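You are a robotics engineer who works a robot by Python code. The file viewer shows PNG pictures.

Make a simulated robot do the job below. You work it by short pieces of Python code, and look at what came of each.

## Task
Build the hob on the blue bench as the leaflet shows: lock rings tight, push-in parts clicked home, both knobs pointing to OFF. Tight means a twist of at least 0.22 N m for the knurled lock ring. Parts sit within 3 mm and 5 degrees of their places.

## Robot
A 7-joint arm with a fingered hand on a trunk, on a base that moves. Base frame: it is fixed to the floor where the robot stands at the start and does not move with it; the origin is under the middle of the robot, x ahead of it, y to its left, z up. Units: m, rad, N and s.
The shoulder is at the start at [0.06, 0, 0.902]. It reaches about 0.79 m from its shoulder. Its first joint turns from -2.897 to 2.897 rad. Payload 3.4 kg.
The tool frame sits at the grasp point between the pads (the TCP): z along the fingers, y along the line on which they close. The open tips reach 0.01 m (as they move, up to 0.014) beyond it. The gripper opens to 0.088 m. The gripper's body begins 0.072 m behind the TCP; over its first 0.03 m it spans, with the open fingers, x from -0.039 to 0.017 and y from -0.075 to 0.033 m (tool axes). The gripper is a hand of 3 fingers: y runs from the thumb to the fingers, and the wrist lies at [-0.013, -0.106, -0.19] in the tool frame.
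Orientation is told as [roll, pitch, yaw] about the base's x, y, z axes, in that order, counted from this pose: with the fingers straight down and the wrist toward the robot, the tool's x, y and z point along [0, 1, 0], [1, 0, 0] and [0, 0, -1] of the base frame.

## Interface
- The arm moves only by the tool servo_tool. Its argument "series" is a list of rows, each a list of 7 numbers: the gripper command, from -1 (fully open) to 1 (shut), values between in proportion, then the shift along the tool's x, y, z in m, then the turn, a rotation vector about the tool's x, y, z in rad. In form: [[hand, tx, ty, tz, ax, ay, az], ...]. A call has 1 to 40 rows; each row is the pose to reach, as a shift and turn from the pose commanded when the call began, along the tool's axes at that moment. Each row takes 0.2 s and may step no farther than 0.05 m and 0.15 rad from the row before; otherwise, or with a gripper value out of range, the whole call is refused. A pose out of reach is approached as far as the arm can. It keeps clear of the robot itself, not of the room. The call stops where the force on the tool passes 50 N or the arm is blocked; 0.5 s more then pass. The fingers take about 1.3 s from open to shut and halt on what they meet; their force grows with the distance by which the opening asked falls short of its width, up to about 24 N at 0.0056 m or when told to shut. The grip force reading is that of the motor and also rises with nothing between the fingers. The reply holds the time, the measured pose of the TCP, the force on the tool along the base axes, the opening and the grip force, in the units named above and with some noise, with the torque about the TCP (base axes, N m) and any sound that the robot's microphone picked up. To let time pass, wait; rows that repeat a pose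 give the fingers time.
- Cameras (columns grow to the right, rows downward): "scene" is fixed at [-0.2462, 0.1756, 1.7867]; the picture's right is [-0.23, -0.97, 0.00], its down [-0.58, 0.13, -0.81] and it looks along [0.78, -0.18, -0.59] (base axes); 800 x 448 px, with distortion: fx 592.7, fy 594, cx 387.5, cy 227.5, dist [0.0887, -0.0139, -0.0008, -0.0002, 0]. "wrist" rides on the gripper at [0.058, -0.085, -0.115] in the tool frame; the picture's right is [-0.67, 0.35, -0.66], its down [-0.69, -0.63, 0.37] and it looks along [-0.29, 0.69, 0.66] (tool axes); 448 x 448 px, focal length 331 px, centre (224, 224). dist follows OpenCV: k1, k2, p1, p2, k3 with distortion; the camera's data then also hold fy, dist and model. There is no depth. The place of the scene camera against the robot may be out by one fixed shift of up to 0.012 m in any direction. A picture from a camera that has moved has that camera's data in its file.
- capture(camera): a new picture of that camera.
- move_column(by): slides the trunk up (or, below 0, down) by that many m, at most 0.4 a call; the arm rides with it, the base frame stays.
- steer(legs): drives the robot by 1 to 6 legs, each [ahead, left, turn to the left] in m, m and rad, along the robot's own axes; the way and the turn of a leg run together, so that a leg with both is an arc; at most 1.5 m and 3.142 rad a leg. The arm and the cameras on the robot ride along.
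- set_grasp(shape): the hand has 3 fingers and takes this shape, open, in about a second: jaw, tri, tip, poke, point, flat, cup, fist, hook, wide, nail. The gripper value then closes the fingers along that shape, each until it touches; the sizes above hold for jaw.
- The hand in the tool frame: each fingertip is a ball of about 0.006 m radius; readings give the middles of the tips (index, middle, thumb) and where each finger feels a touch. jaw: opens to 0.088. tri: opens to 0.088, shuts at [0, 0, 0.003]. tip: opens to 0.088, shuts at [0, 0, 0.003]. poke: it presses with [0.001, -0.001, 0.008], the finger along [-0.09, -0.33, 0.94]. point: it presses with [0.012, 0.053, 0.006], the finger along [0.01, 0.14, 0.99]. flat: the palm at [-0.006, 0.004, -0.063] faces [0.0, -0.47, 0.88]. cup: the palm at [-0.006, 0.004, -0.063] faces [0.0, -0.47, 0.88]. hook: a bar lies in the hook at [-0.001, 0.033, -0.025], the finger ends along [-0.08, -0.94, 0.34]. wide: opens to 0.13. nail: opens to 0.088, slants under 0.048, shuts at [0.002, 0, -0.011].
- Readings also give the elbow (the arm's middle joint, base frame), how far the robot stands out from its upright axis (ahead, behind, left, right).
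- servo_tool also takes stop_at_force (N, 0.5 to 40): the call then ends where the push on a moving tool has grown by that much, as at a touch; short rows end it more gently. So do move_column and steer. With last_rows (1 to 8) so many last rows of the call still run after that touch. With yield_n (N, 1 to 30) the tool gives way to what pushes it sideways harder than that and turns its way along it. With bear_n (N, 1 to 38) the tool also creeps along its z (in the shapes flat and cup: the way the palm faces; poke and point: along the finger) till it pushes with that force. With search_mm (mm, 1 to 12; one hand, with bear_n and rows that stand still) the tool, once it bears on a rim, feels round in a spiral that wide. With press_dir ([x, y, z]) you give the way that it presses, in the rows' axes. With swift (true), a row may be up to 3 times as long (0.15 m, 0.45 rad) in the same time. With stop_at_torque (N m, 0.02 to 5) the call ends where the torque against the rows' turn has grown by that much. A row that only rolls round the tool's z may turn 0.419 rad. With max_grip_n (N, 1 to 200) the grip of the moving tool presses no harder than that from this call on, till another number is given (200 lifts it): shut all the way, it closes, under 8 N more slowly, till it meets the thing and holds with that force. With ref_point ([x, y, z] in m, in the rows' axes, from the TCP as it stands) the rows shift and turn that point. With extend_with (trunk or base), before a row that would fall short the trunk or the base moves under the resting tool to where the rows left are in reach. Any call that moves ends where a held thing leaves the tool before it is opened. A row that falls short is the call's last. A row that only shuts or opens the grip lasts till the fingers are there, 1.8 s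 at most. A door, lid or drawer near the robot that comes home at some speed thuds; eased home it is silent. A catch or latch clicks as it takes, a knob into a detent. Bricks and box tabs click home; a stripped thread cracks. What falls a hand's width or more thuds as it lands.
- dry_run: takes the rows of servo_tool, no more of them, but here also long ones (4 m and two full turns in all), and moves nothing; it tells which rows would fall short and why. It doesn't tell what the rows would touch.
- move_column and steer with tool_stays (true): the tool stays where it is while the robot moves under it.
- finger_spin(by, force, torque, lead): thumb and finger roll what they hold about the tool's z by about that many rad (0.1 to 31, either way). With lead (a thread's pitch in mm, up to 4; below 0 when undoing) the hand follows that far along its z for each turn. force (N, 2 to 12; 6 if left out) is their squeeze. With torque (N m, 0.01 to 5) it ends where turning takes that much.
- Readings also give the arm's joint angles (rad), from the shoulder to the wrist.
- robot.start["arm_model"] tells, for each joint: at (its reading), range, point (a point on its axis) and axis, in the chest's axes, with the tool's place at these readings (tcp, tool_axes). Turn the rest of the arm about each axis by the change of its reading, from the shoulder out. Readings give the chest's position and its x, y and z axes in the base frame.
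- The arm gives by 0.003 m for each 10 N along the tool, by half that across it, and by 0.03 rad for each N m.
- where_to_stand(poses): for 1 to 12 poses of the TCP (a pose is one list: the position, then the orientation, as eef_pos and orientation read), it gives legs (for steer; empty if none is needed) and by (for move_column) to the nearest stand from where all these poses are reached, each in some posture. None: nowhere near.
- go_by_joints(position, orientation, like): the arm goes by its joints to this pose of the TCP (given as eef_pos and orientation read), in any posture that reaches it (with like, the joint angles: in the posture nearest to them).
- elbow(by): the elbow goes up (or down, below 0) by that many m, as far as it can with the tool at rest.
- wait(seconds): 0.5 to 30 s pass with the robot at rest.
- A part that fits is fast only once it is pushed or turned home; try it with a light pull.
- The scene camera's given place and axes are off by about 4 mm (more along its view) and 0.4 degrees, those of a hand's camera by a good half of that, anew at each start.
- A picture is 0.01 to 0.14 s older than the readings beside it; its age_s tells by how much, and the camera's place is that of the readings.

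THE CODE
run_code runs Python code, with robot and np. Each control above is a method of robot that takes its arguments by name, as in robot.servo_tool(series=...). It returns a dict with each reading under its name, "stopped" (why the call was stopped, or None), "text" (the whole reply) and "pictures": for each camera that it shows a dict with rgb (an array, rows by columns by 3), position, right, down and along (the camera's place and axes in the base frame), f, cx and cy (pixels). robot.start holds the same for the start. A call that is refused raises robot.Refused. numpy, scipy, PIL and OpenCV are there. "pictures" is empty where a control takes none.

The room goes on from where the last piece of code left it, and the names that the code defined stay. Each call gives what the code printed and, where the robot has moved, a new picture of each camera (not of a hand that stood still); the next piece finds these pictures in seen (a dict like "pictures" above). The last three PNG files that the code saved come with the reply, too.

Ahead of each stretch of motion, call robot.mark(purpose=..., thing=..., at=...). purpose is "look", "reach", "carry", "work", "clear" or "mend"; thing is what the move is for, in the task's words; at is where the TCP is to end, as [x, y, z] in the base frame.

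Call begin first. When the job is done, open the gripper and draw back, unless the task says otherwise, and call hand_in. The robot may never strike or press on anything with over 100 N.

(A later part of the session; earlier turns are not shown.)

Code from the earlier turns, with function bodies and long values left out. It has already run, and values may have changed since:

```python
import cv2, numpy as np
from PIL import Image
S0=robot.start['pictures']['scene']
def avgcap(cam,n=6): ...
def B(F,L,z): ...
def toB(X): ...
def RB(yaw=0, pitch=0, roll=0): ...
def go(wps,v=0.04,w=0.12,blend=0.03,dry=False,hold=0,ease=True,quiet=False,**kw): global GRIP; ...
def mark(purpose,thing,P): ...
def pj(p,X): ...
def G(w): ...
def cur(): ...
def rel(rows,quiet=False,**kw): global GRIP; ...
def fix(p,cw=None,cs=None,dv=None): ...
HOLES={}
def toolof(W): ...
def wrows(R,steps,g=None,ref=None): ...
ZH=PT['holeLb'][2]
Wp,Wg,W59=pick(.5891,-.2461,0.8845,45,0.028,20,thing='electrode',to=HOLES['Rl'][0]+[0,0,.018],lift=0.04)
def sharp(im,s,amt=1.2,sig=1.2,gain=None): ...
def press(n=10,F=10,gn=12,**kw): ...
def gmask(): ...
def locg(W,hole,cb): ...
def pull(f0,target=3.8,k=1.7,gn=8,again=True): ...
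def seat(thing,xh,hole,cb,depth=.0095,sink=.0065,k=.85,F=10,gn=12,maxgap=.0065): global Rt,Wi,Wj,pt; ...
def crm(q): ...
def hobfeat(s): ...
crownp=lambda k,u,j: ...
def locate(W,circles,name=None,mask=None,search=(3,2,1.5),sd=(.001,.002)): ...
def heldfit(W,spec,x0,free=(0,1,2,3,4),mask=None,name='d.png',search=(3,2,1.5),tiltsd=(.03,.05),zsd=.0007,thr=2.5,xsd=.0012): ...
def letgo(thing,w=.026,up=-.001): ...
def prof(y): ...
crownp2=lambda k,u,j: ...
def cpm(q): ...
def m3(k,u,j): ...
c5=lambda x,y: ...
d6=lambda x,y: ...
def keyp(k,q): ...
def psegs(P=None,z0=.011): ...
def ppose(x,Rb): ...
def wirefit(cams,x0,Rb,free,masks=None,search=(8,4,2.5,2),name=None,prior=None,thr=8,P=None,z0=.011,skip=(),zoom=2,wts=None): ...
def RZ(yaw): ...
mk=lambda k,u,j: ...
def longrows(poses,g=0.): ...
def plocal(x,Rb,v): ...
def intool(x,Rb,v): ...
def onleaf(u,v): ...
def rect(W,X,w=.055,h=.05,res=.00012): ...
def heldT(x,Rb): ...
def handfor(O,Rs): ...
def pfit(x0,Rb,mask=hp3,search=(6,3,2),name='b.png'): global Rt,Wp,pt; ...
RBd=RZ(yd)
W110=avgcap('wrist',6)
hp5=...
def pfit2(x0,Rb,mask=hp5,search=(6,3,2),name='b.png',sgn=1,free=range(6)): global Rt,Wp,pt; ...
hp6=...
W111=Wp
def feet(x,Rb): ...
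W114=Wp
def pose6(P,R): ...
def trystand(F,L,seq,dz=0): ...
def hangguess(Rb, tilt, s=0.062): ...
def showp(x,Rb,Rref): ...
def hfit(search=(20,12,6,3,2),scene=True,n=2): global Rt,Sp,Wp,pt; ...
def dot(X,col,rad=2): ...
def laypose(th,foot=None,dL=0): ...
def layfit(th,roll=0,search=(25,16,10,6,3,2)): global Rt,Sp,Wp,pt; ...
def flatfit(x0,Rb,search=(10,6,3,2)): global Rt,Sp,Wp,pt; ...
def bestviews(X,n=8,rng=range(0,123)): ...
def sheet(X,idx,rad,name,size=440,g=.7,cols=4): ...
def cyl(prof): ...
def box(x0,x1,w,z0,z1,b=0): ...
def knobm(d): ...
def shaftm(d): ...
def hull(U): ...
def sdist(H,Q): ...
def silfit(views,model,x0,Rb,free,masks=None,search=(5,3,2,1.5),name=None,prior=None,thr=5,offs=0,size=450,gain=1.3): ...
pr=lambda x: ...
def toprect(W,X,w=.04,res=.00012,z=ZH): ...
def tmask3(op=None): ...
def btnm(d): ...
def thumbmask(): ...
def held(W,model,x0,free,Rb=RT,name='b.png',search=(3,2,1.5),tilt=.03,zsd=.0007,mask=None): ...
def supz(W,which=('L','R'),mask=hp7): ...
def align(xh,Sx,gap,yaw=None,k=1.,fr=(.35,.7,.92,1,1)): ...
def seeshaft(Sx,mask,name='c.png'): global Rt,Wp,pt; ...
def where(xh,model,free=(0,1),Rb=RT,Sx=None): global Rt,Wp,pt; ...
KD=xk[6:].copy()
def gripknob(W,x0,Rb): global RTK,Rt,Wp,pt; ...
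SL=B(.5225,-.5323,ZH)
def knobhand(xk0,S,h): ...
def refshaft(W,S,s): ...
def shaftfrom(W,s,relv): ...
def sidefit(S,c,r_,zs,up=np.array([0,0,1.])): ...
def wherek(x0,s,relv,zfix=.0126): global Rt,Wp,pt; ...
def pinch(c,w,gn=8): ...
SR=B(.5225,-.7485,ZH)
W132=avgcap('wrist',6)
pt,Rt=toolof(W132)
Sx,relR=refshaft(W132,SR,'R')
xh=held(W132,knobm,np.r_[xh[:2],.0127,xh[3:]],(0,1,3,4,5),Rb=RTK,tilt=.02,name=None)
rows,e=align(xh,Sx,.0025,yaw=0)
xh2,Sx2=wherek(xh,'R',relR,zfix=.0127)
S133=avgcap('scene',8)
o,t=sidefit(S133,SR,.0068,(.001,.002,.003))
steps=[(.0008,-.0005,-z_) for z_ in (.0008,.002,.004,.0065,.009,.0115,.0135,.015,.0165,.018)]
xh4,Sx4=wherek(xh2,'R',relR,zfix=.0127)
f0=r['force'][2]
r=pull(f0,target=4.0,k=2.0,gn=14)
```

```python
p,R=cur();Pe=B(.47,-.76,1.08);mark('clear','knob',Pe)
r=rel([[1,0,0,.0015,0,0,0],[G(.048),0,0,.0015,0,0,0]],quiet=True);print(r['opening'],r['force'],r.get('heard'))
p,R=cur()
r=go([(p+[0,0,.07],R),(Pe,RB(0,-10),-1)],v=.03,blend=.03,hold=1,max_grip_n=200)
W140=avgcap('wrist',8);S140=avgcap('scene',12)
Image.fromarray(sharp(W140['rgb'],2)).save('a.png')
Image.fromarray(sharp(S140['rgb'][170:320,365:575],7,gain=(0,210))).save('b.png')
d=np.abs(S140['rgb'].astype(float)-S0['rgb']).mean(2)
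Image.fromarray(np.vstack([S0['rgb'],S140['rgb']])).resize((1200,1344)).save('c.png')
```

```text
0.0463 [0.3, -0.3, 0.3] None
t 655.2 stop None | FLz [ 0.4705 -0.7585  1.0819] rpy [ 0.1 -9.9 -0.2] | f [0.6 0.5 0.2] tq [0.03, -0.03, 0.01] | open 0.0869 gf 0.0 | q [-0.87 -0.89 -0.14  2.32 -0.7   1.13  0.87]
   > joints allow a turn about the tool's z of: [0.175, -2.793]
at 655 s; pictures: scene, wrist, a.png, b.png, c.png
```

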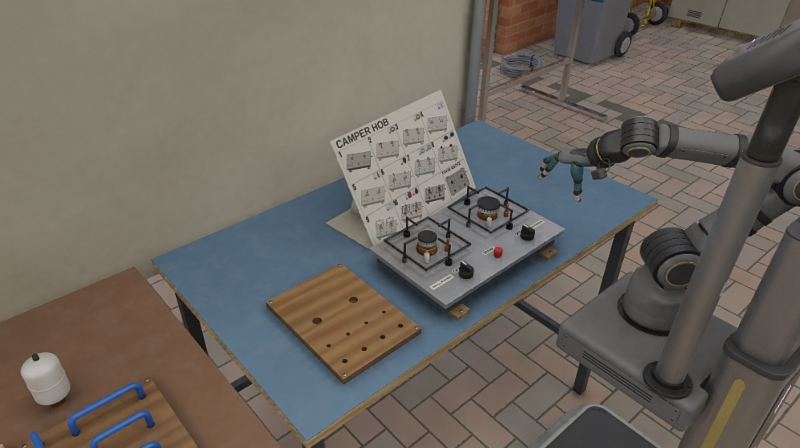

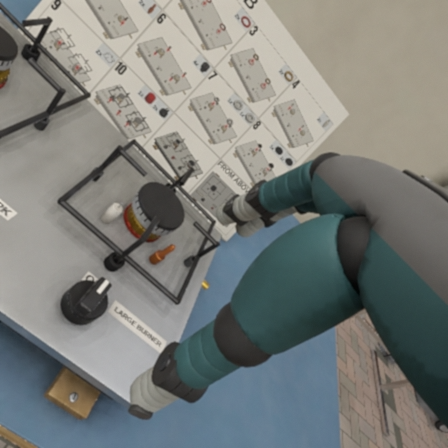

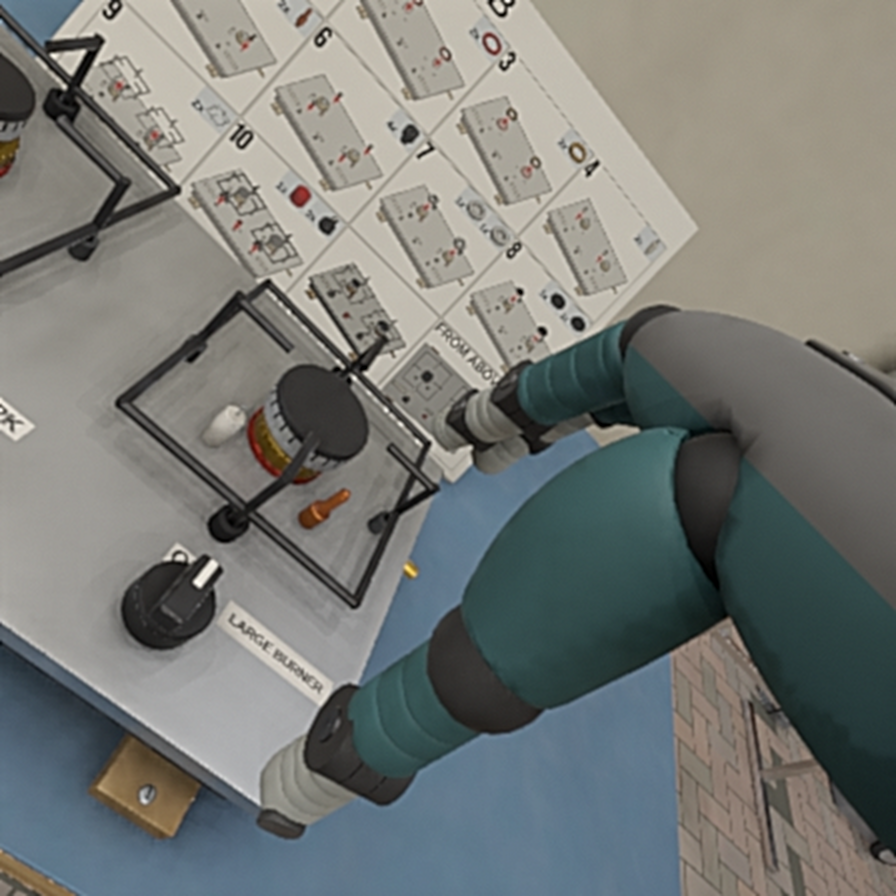

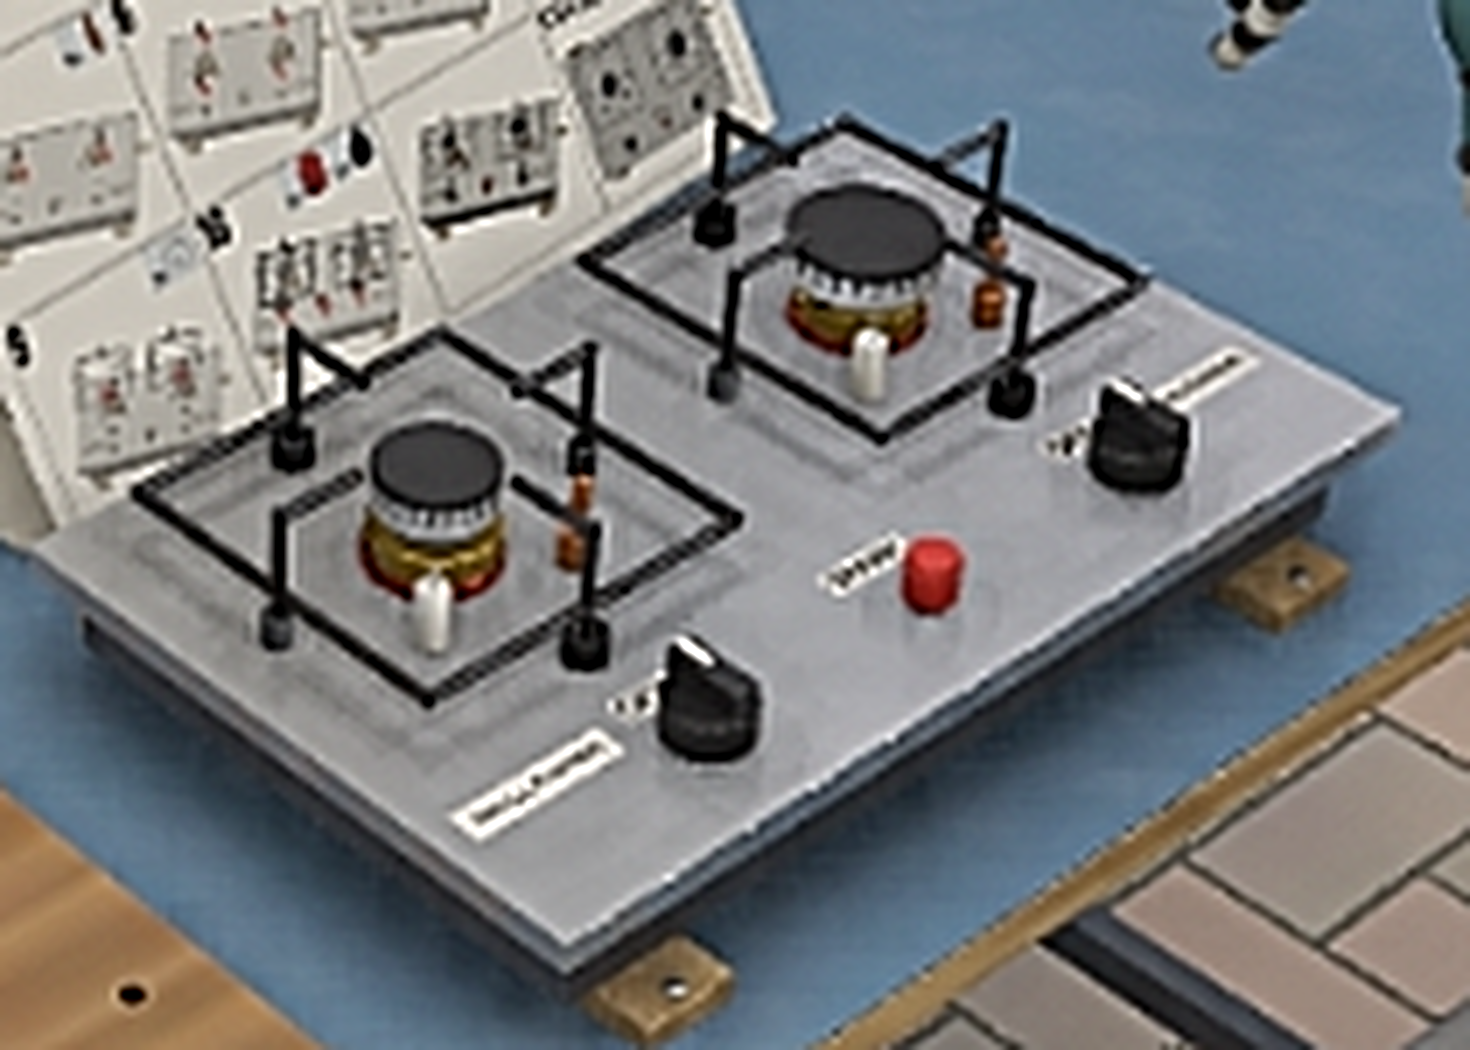

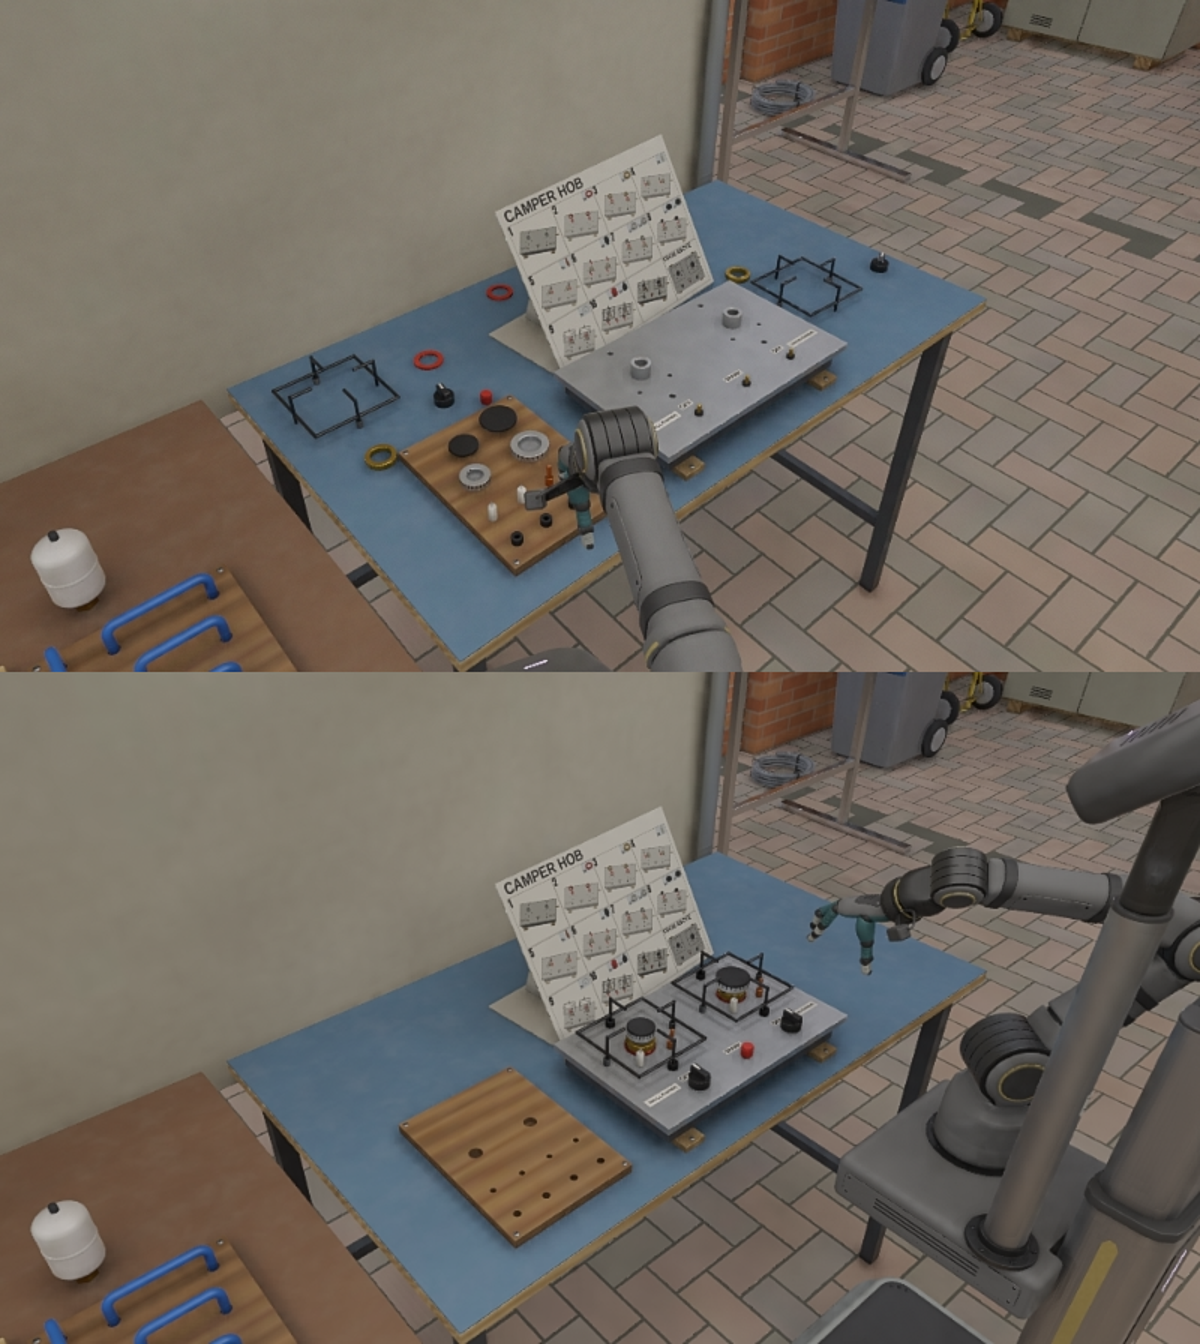

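```python
z=np.array([0,0,1.])
for s in 'LR':
    c=(HOLES[s+'f'][0]+HOLES[s+'b'][0])/2
    x,e,n=wirefit([S140],np.r_[c+z*.0007,0,0,0],RZ(-90),(0,1,5),search=(4,3,2));print('scene: support',s,(toB(x[:3]-c)*1000).round(2),np.degrees(x[5]).round(2),e,n)
x,e,n=silfit([W140],knobm,np.r_[B(.5235,-.7485,ZH+.0036),0,0,0,KD],RZ(0),[0,1,5],search=(7,4,3,2,1.5));print('knob R pointer',np.degrees(x[5]).round(1),toB(x[:3]),e,n)
for S_,nm in ((SL,'L'),(SR,'R')):
    x,e,n=silfit([S140],knobm,np.r_[S_+z*.0036,0,0,0,KD],RZ(0),[0,1,5],search=(2,1.5,1));print('scene knob',nm,np.degrees(x[5]).round(1),toB(x[:3]),e,n)
def burnm(rcap):
    def m(d):
        g=cyl([(0,.00845),(.0104,.00845)])
        return [[g+[.0719,0,0]],[g+[-.0719,0,0]],[cyl([(0,d[0]),(.003,d[0])]),cyl([(.003,d[0]-.002),(.024,d[0]-.002)]),cyl([(.026,d[1]-.001),(d[2]-.004,d[1]),(d[2]-.0005,d[1]),(d[2],d[1]-.0005)])]]
    return m
def wiremask(W,x,Rb,base_mask):
    cam=fix(W);im=np.zeros((448,448),np.uint8)
    for k,(a,b) in psegs(z0=0).items():
        a=a-(b-a)/np.linalg.norm(b-a)*.006;b=b+(b-a)/np.linalg.norm(b-a)*.003
        P=np.array([plocal(x,Rb,a),plocal(x,Rb,b)]);U=pj(cam,P);d=((P-cam['position'])@cam['along']).min()
        cv2.line(im,tuple(int(v) for v in U[0]),tuple(int(v) for v in U[1]),255,int(2*331*.00245/d+6))
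    return lambda k,u,j: im[int(u[1]),int(u[0])]>0 or base_mask(k,u,j)
cRc=(HOLES['Rf'][0]+HOLES['Rb'][0])/2
res={}
for nm,W,x0,Rb,mk in [('W110 one leg in',W110,np.r_[B(.6496,-.7388,.9131),0,0,0],RBd,hp5),('W111 one leg in',W111,np.r_[B(.6512,-.7395,.9134),0,0,np.radians(-.7)],RBd,hp6),('W114 seated',W114,np.r_[B(.6509,-.7485,.9124),0,0,np.radians(-7.42)],RBd,hp6)]:
    x,e,n=wirefit([W],x0,Rb,(0,1,2,5),masks=[mk],search=(4,3,2));m=wiremask(W,x,Rb,mk)
    y,e2,n2=silfit([W],burnm(0),np.r_[cRc+B(.001,0,.001),0,0,0,.0255,.0277,.041],RZ(0),[0,1,2],masks=[m],search=(5,3,2),name='abc'[len(res)]+'.png',size=700);res[nm]=(x,y)
    print(nm,'support z',round(x[2],5),'hob z',round(y[2],5),'diff',round((x[2]-y[2])*1000,2),e,e2,n2,toB(y[:3]))
```

```text
scene: support L [ 1.26 -0.6   0.7 ] -0.05 0.1 [211]
scene: support R [0.91 0.05 0.7 ] 0.18 0.1 [201]
knob R pointer -2.1 [ 0.5219 -0.7469  0.9138] 0.1 146
scene knob L 0.2 [ 0.523  -0.5322  0.9138] 0.11 34
scene knob R -2.3 [ 0.5229 -0.7479  0.9138] 0.1 34
W110 one leg in support z 0.91311 hob z 0.91234 diff 0.77 0.12 0.31 191 [ 0.6502 -0.7485  0.9123]
W111 one leg in support z 0.91333 hob z 0.91259 diff 0.74 0.11 0.26 211 [ 0.6517 -0.7485  0.9126]
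W114 seated support z 0.91237 hob z 0.91139 diff 0.98 0.1 0.39 253 [ 0.6509 -0.7489  0.9114]
at 655 s; pictures: a.png, b.png, c.png
```

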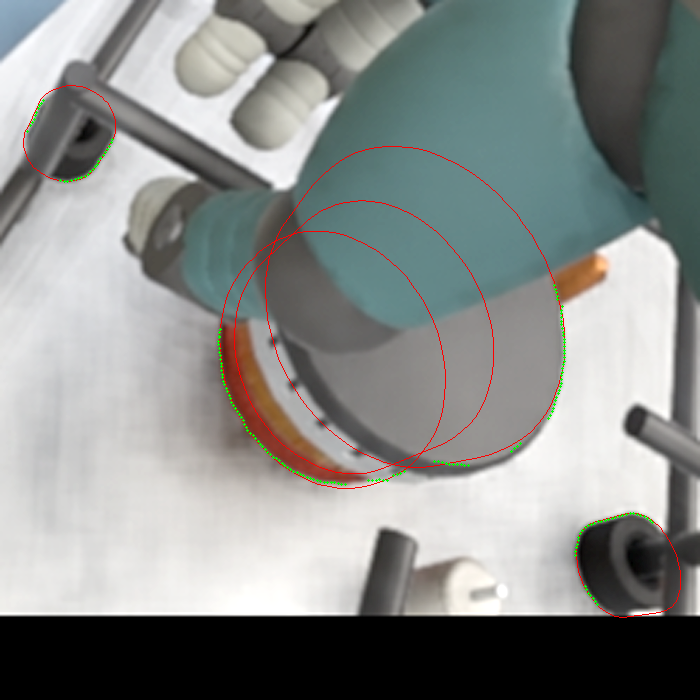

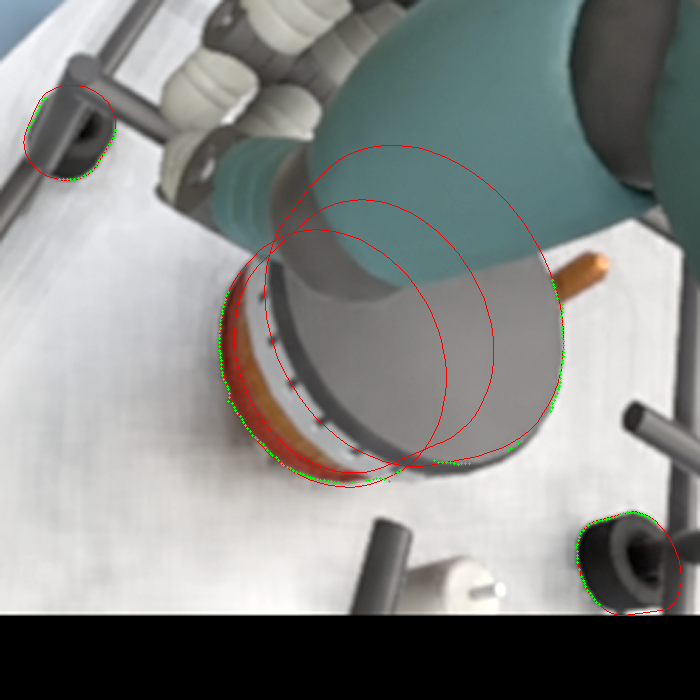

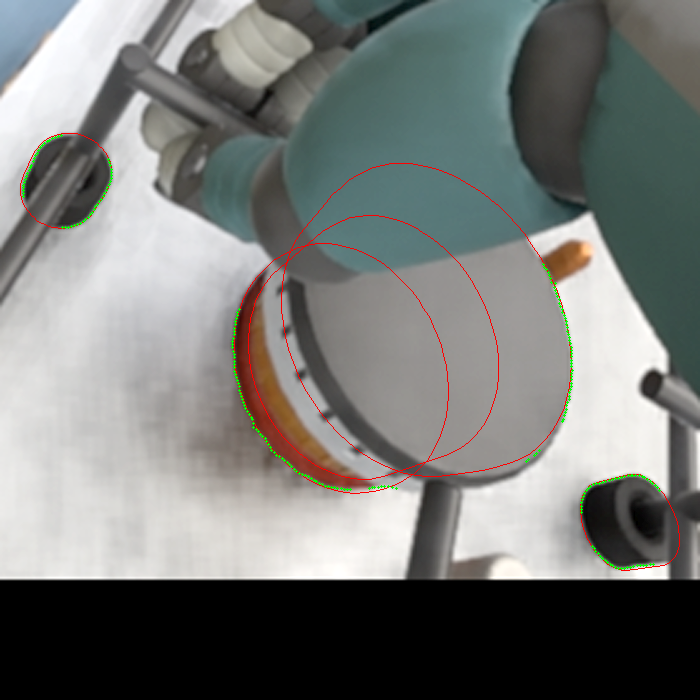

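```python
Rq=RB(0);tq=np.array([0,.001,.0085])
Pq=B(.5835,-.7482,ZH+.0538)-Rq@tq
mark('work','pan support',Pq)
r=go([(Pq+B(-.02,0,.05),Rq,.6),(Pq+[0,0,.02],Rq,1),(Pq+[0,0,.005],Rq,1)],v=.022,blend=.015,hold=2,max_grip_n=12);print(r['fingertips'])
W141=avgcap('wrist',6);pt,Rt=toolof(W141)
x,e,n=wirefit([W141],np.r_[cRc+B(.001,0,.001),0,0,0],RZ(-90),(0,1,2,5),masks=[hp6],search=(8,4,3,2),name='b.png');print(toB(x[:3]),e,n,'prong top in tool',intool(x,RZ(-90),[0,-.0665,.053]))
```

```text
t 658.0 stop None | FLz [ 0.5818 -0.751   0.9786] rpy [-0.1 -0.2  0.1] | f [-0.5  0.1  0.4] tq [-0.02, 0.01, -0.02] | open 0.0 gf 11.9 | q [-0.94 -0.35 -0.55  2.21 -0.64  0.7   0.75]
   > mean force: [0.37, 0.19, -0.05]
   > joints allow a turn about the tool's z of: [2.618, -2.967]
[[0.006, 0.0003, 0.0037], [-0.0077, 0.0001, 0.0026], [-0.0006, -0.0027, 0.0023]]
[ 0.6494 -0.747   0.9118] 0.1 [131] prong top in tool [ 2.61  0.38 13.98]
at 658 s; pictures: scene, wrist, b.png
```

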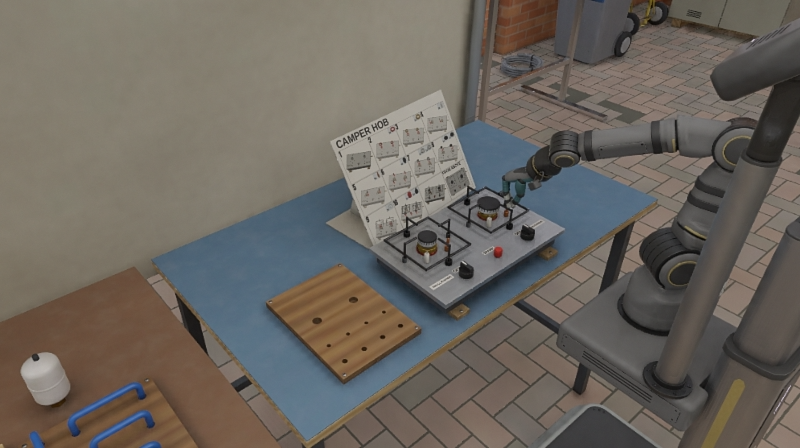

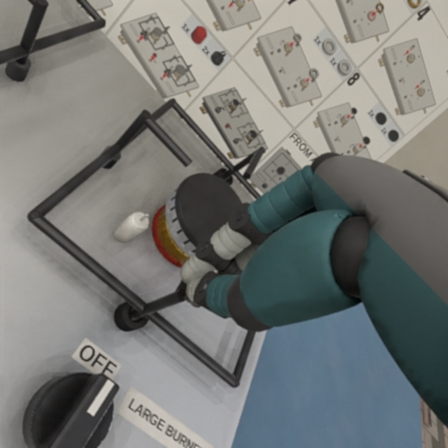

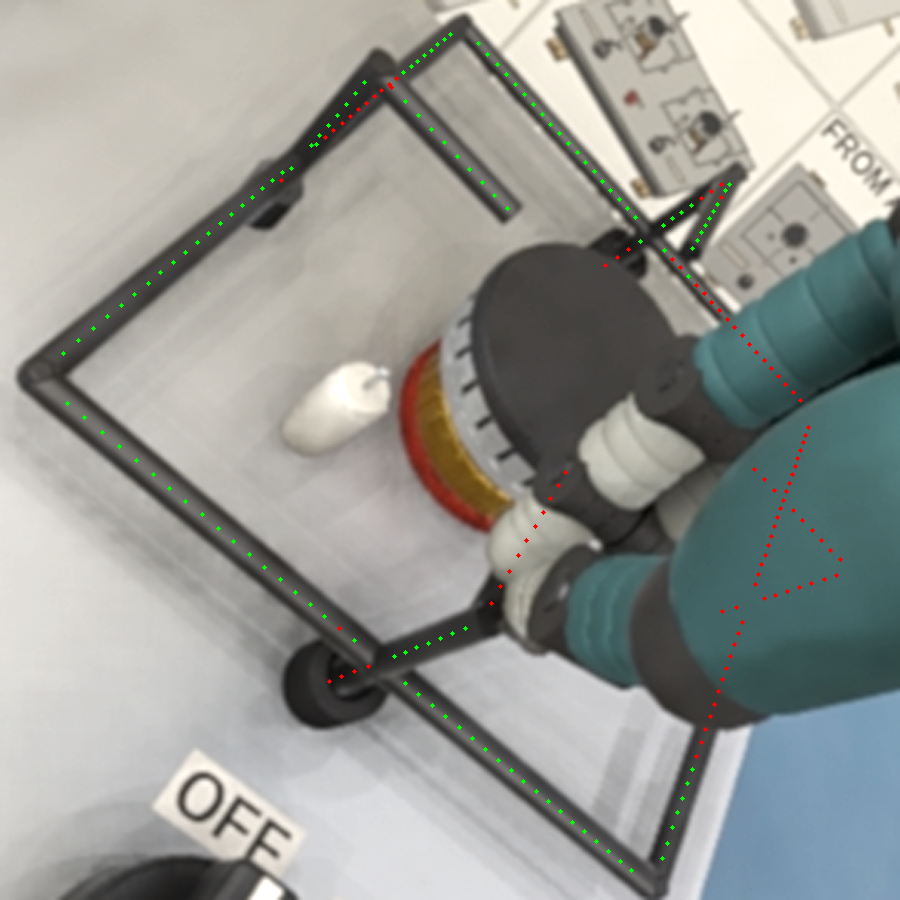

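```python
r=rel([[1,0,.001,.003,0,0,0],[1,0,.0015,.0062,0,0,0]]+[[1,0,.0015,.0062,0,0,0]]*7,bear_n=12);print(r['text'])
W142=avgcap('wrist',6);pt,Rt=toolof(W142)
x,e,n=wirefit([W142],x,RZ(-90),range(6),masks=[hp6],search=(6,4,3,2),name='b.png');print(toB(x[:3]),np.degrees(toB(x[3:])),e,n,'prong top in tool',intool(x,RZ(-90),[0,-.0665,.053]))
```

```text
t 659.9 stop None | FLz [ 0.5843 -0.75    0.9731] rpy [ 0.2 -0.3  0. ] | f [-1.9 -0.2 12.3] tq [0.02, 0.09, 0.01] | open 0.0 gf 12.5 | q [-0.93 -0.34 -0.55  2.22 -0.64  0.67  0.76]
   > mean force: [-3.06, -1.78, 14.26]
   > touch: [-, -, [0.0015, -0.0024, 0.0042]]
   > joints allow a turn about the tool's z of: [2.793, -2.967]
clock: 659.9
eef_pos: [0.8649, -0.3947, 0.9731]
orientation: [0.003, -0.005, 0.481]
force: [-1.6, -1.1, 12.3]
mean force: [-3.06, -1.78, 14.26]
wrist_torque: [0.02, 0.09, 0.01]
opening: 0.0
finger_force: 12.5
shape: tri
fingertips: [[0.0086, 0.0012, 0.0032], [-0.0077, 0.0001, 0.0026], [0.0, -0.0009, 0.0012]]
touch: [-, -, [0.0015, -0.0024, 0.0042]]
joint angles: [-0.934, -0.335, -0.546, 2.222, -0.639, 0.672, 0.756]
elbow: [0.5968, -0.699, 1.2424]
joints allow a turn about the tool's z of: [2.793, -2.967]
trunk travel left (down, up): [-0.457, 0.133]
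robot x, y, heading: [0.5348, -0.6702, 0.481]
stands out: [0.453, 0.259, 0.282, 0.259]
chest position: [0.5345, -0.6691, 0.9838]
chest axes: [[0.8874, 0.4609, 0.0016], [-0.4609, 0.8874, -0.0004], [-0.0016, -0.0004, 1.0]]
[ 0.6511 -0.7468  0.9113] [-0.0335  0.0335  0.2583] 0.1 [131] prong top in tool [ 2.41 -0.28  8.53]
at 660 s; pictures: scene, wrist, b.png
```

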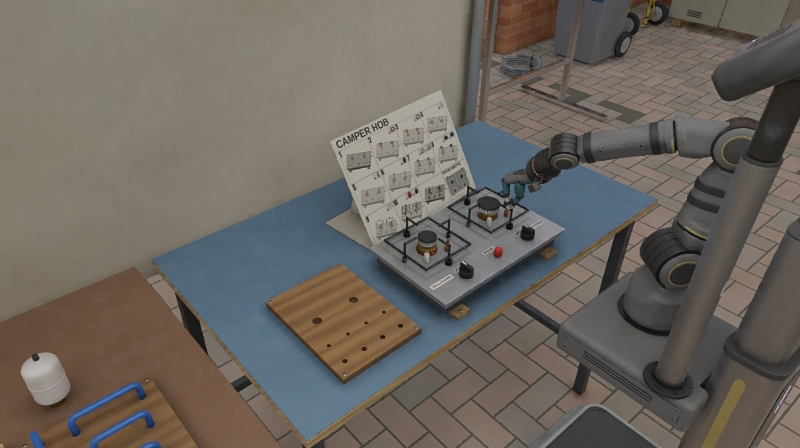

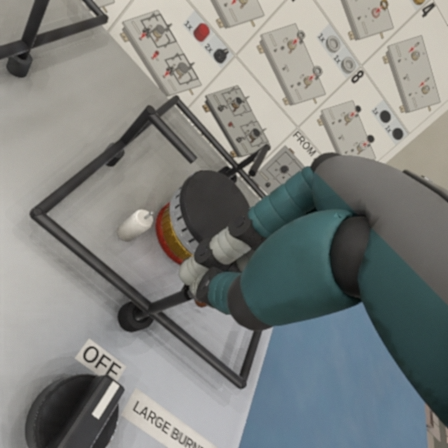

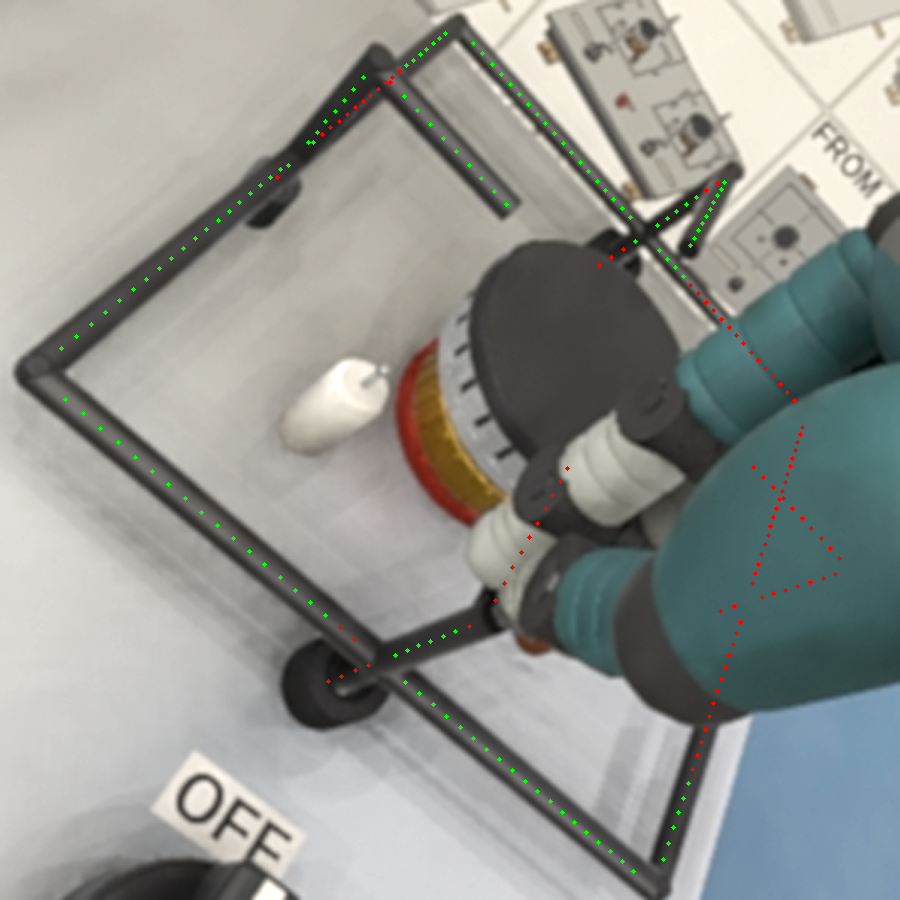

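```python
p,R=cur();Pe=B(.48,-.76,1.08);mark('clear','pan support',Pe)
r=go([(p+B(-.002,0,.035),R,1),(Pe,RB(0,-10),-1)],v=.025,blend=.025,hold=3,max_grip_n=200)
W143=avgcap('wrist',8);S143=avgcap('scene',12)
for s in 'LR':
    c=(HOLES[s+'f'][0]+HOLES[s+'b'][0])/2
    x,e,n=wirefit([S143],np.r_[c+z*.0007,0,0,0],RZ(-90),(0,1,5),search=(4,3,2));print('support',s,(toB(x[:3]-c)*1000).round(2),np.degrees(x[5]).round(2),e,n)
x,e,n=silfit([W141],knobm,np.r_[B(.5225,-.747,ZH+.0043),0,0,0,KD],RZ(0),[0,1,5],search=(7,4,3,2,1.5),name='c.png',size=600);print('knob R pointer',np.degrees(x[5]).round(1),e,n)
Image.fromarray(sharp(S143['rgb'][170:320,365:575],7,gain=(0,210))).save('b.png')
print(np.abs(S143['rgb'][180:310,375:565].astype(float)-S140['rgb'][180:310,375:565]).mean())
```

```text
t 662.4 stop None | FLz [ 0.4795 -0.7611  1.0762] rpy [ 0.1 -9.6  0.1] | f [ 0.2 -0.3 -0.3] tq [0.04, -0.01, 0.03] | open 0.0794 gf 0.0 | q [-0.86 -0.86 -0.16  2.32 -0.7   1.09  0.85]
   > mean force: [-0.05, -0.09, 0.01]
   > joints allow a turn about the tool's z of: [0.175, -2.967]
support L [ 1.27 -0.61  0.7 ] -0.04 0.1 [211]
support R [1.14 0.04 0.7 ] 0.19 0.1 [205]
knob R pointer -3.6 0.29 224
0.4498920377867746
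at 663 s; pictures: scene, wrist, c.png, b.png
```

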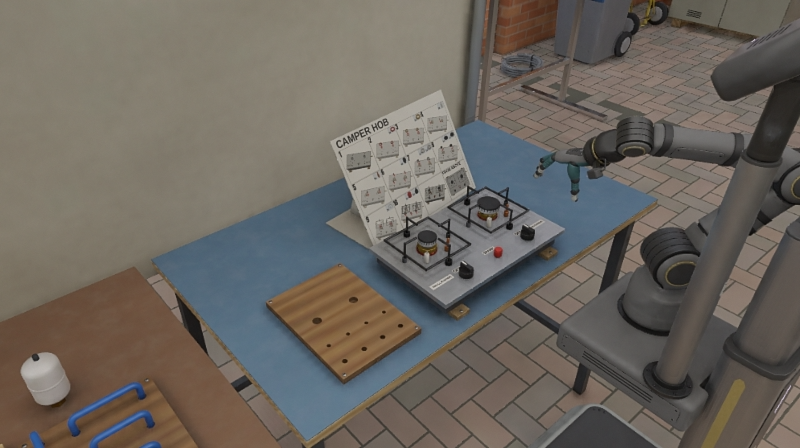

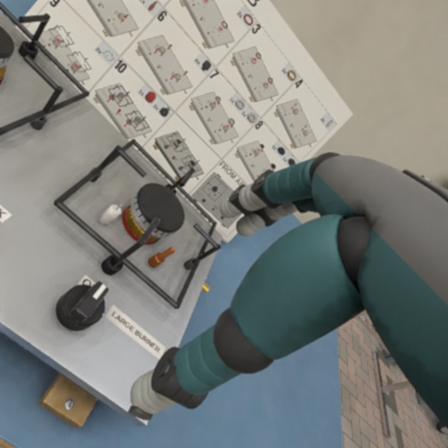

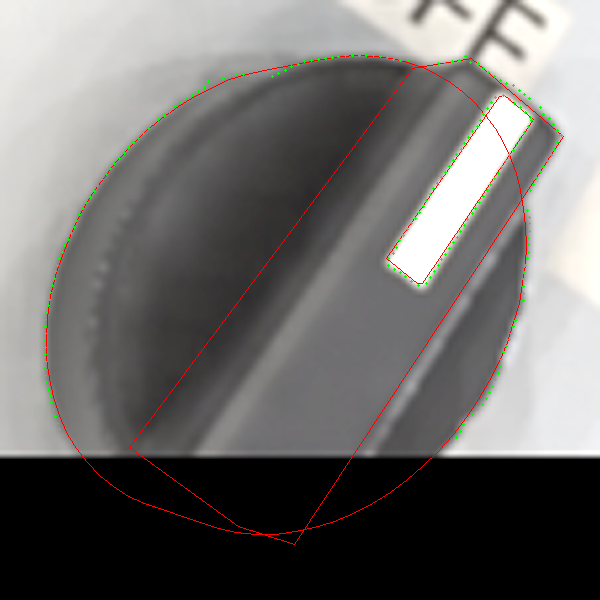

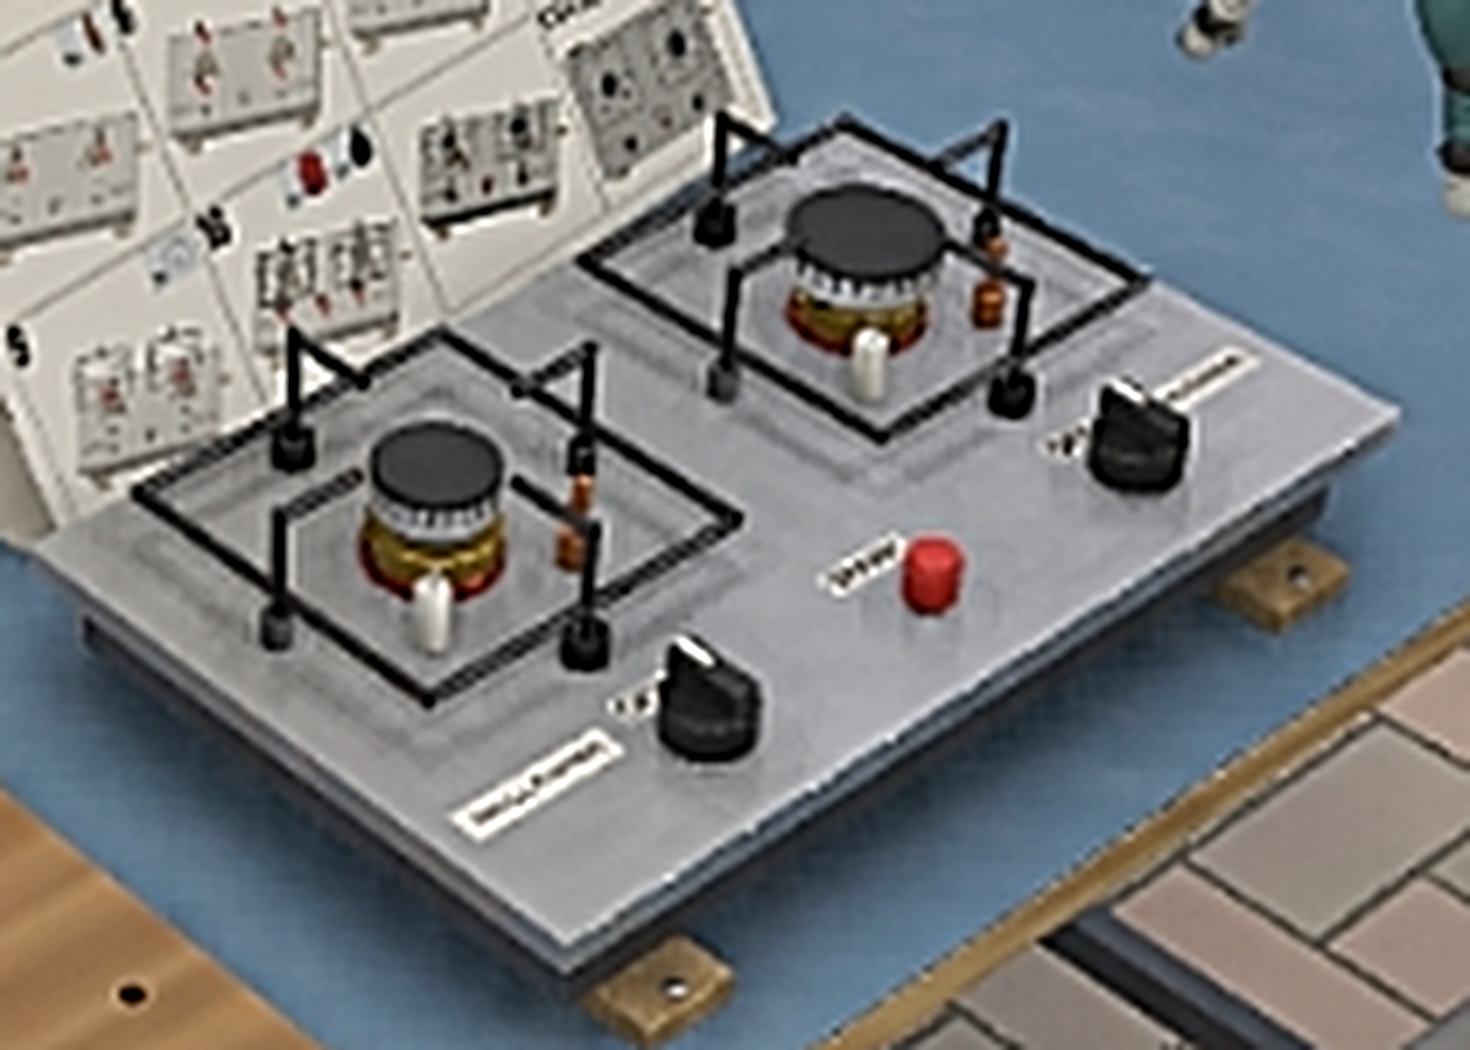

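```python
from PIL import Image
r=robot.capture(camera="scene")
S=r['pictures']['scene']
im=Image.fromarray(S['rgb']); im.resize((1600,896),Image.LANCZOS).save('/tmp/final_scene.png')
r2=robot.capture(camera="wrist")
Wf=r2['pictures']['wrist']
Image.fromarray(Wf['rgb']).resize((896,896),Image.LANCZOS).save('/tmp/final_wrist.png')
print(r['text'][:1500])
print([n for n in ('W140','W141','W142','W143','silfit','knobm','B','ZH','KD','RZ') if n in globals()])
```

```text
taken
['W140', 'W141', 'W142', 'W143', 'silfit', 'knobm', 'B', 'ZH', 'KD', 'RZ']
at 666 s; pictures: final_scene.png, final_wrist.png
```

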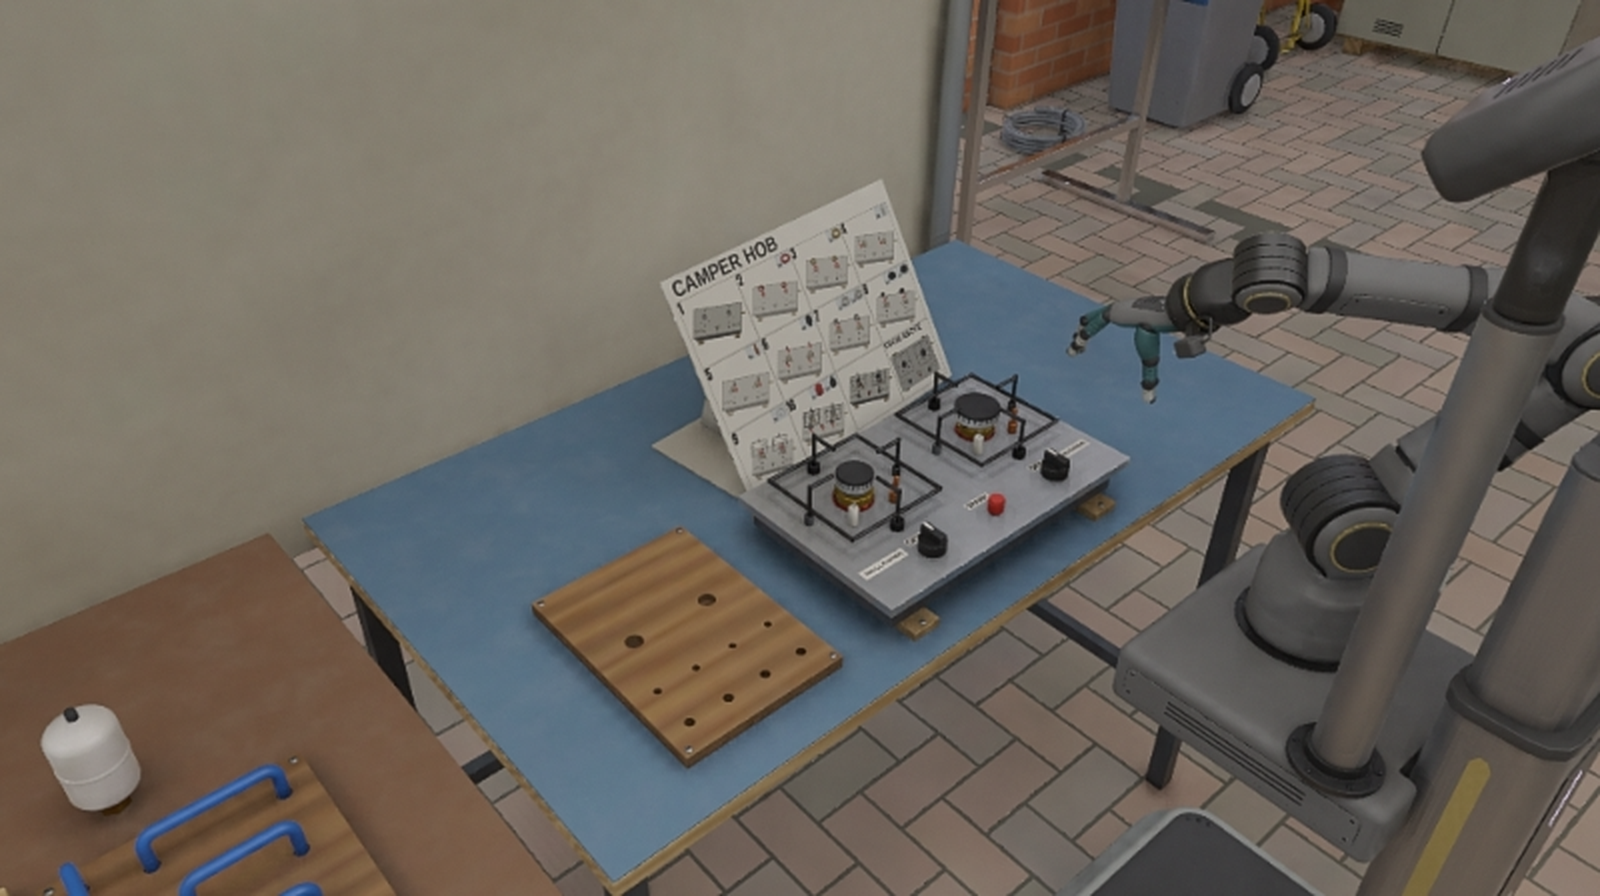

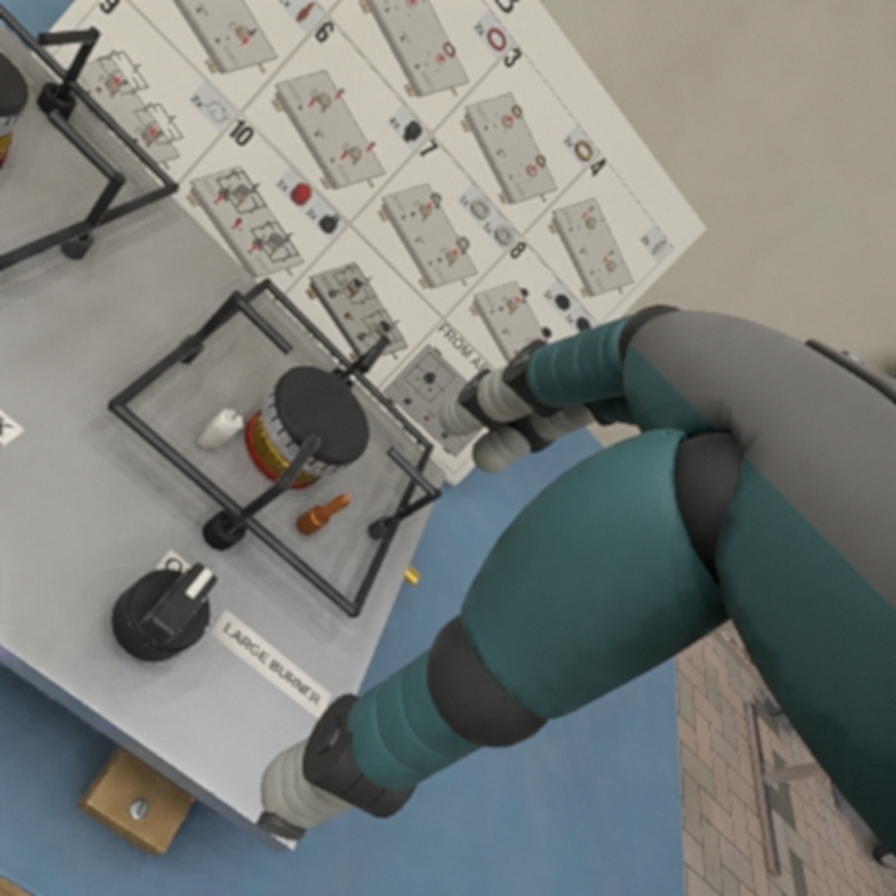

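```python
x0=np.r_[B(.5225,-.747,ZH+.0043),0,0,0,KD]
for nm,W in (('W140',W140),('W141',W141),('W142',W142),('W143',W143),('Wf',Wf)):
    try:
        x,res,n=silfit([W],knobm,x0,RZ(0),[0,1,2,5],name='/tmp/kf_%s.png'%nm if nm in('W142','Wf') else None)
        print(nm,np.round((x[:3]-x0[:3])*1000,1),round(np.degrees(x[5]),1),res,n)
    except Exception as e: print(nm,'err',e)
```

```text
W140 [-0.9 -0.2 -0.2] -2.0 0.1 145
W141 [0.  0.4 1.7] -2.5 0.2 224
W142 [1.4 1.2 1.2] -2.2 0.12 223
W143 [ 1.1 -1.1  0.4] -362.0 0.1 151
Wf [ 1.1 -1.1  0.4] -362.0 0.1 151
at 666 s; pictures: kf_W142.png, kf_Wf.png
```

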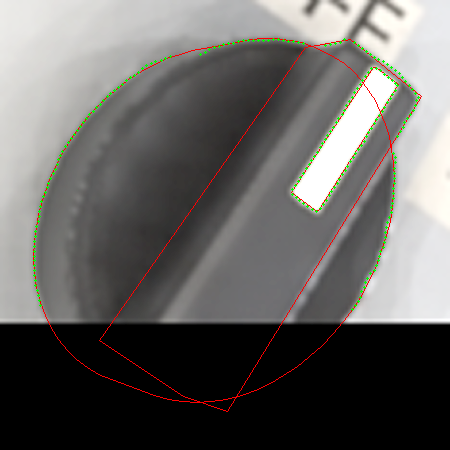

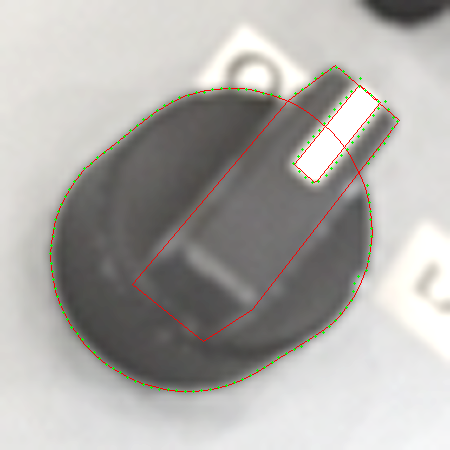

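Request:
hand_in()

```text
Handed in.
```

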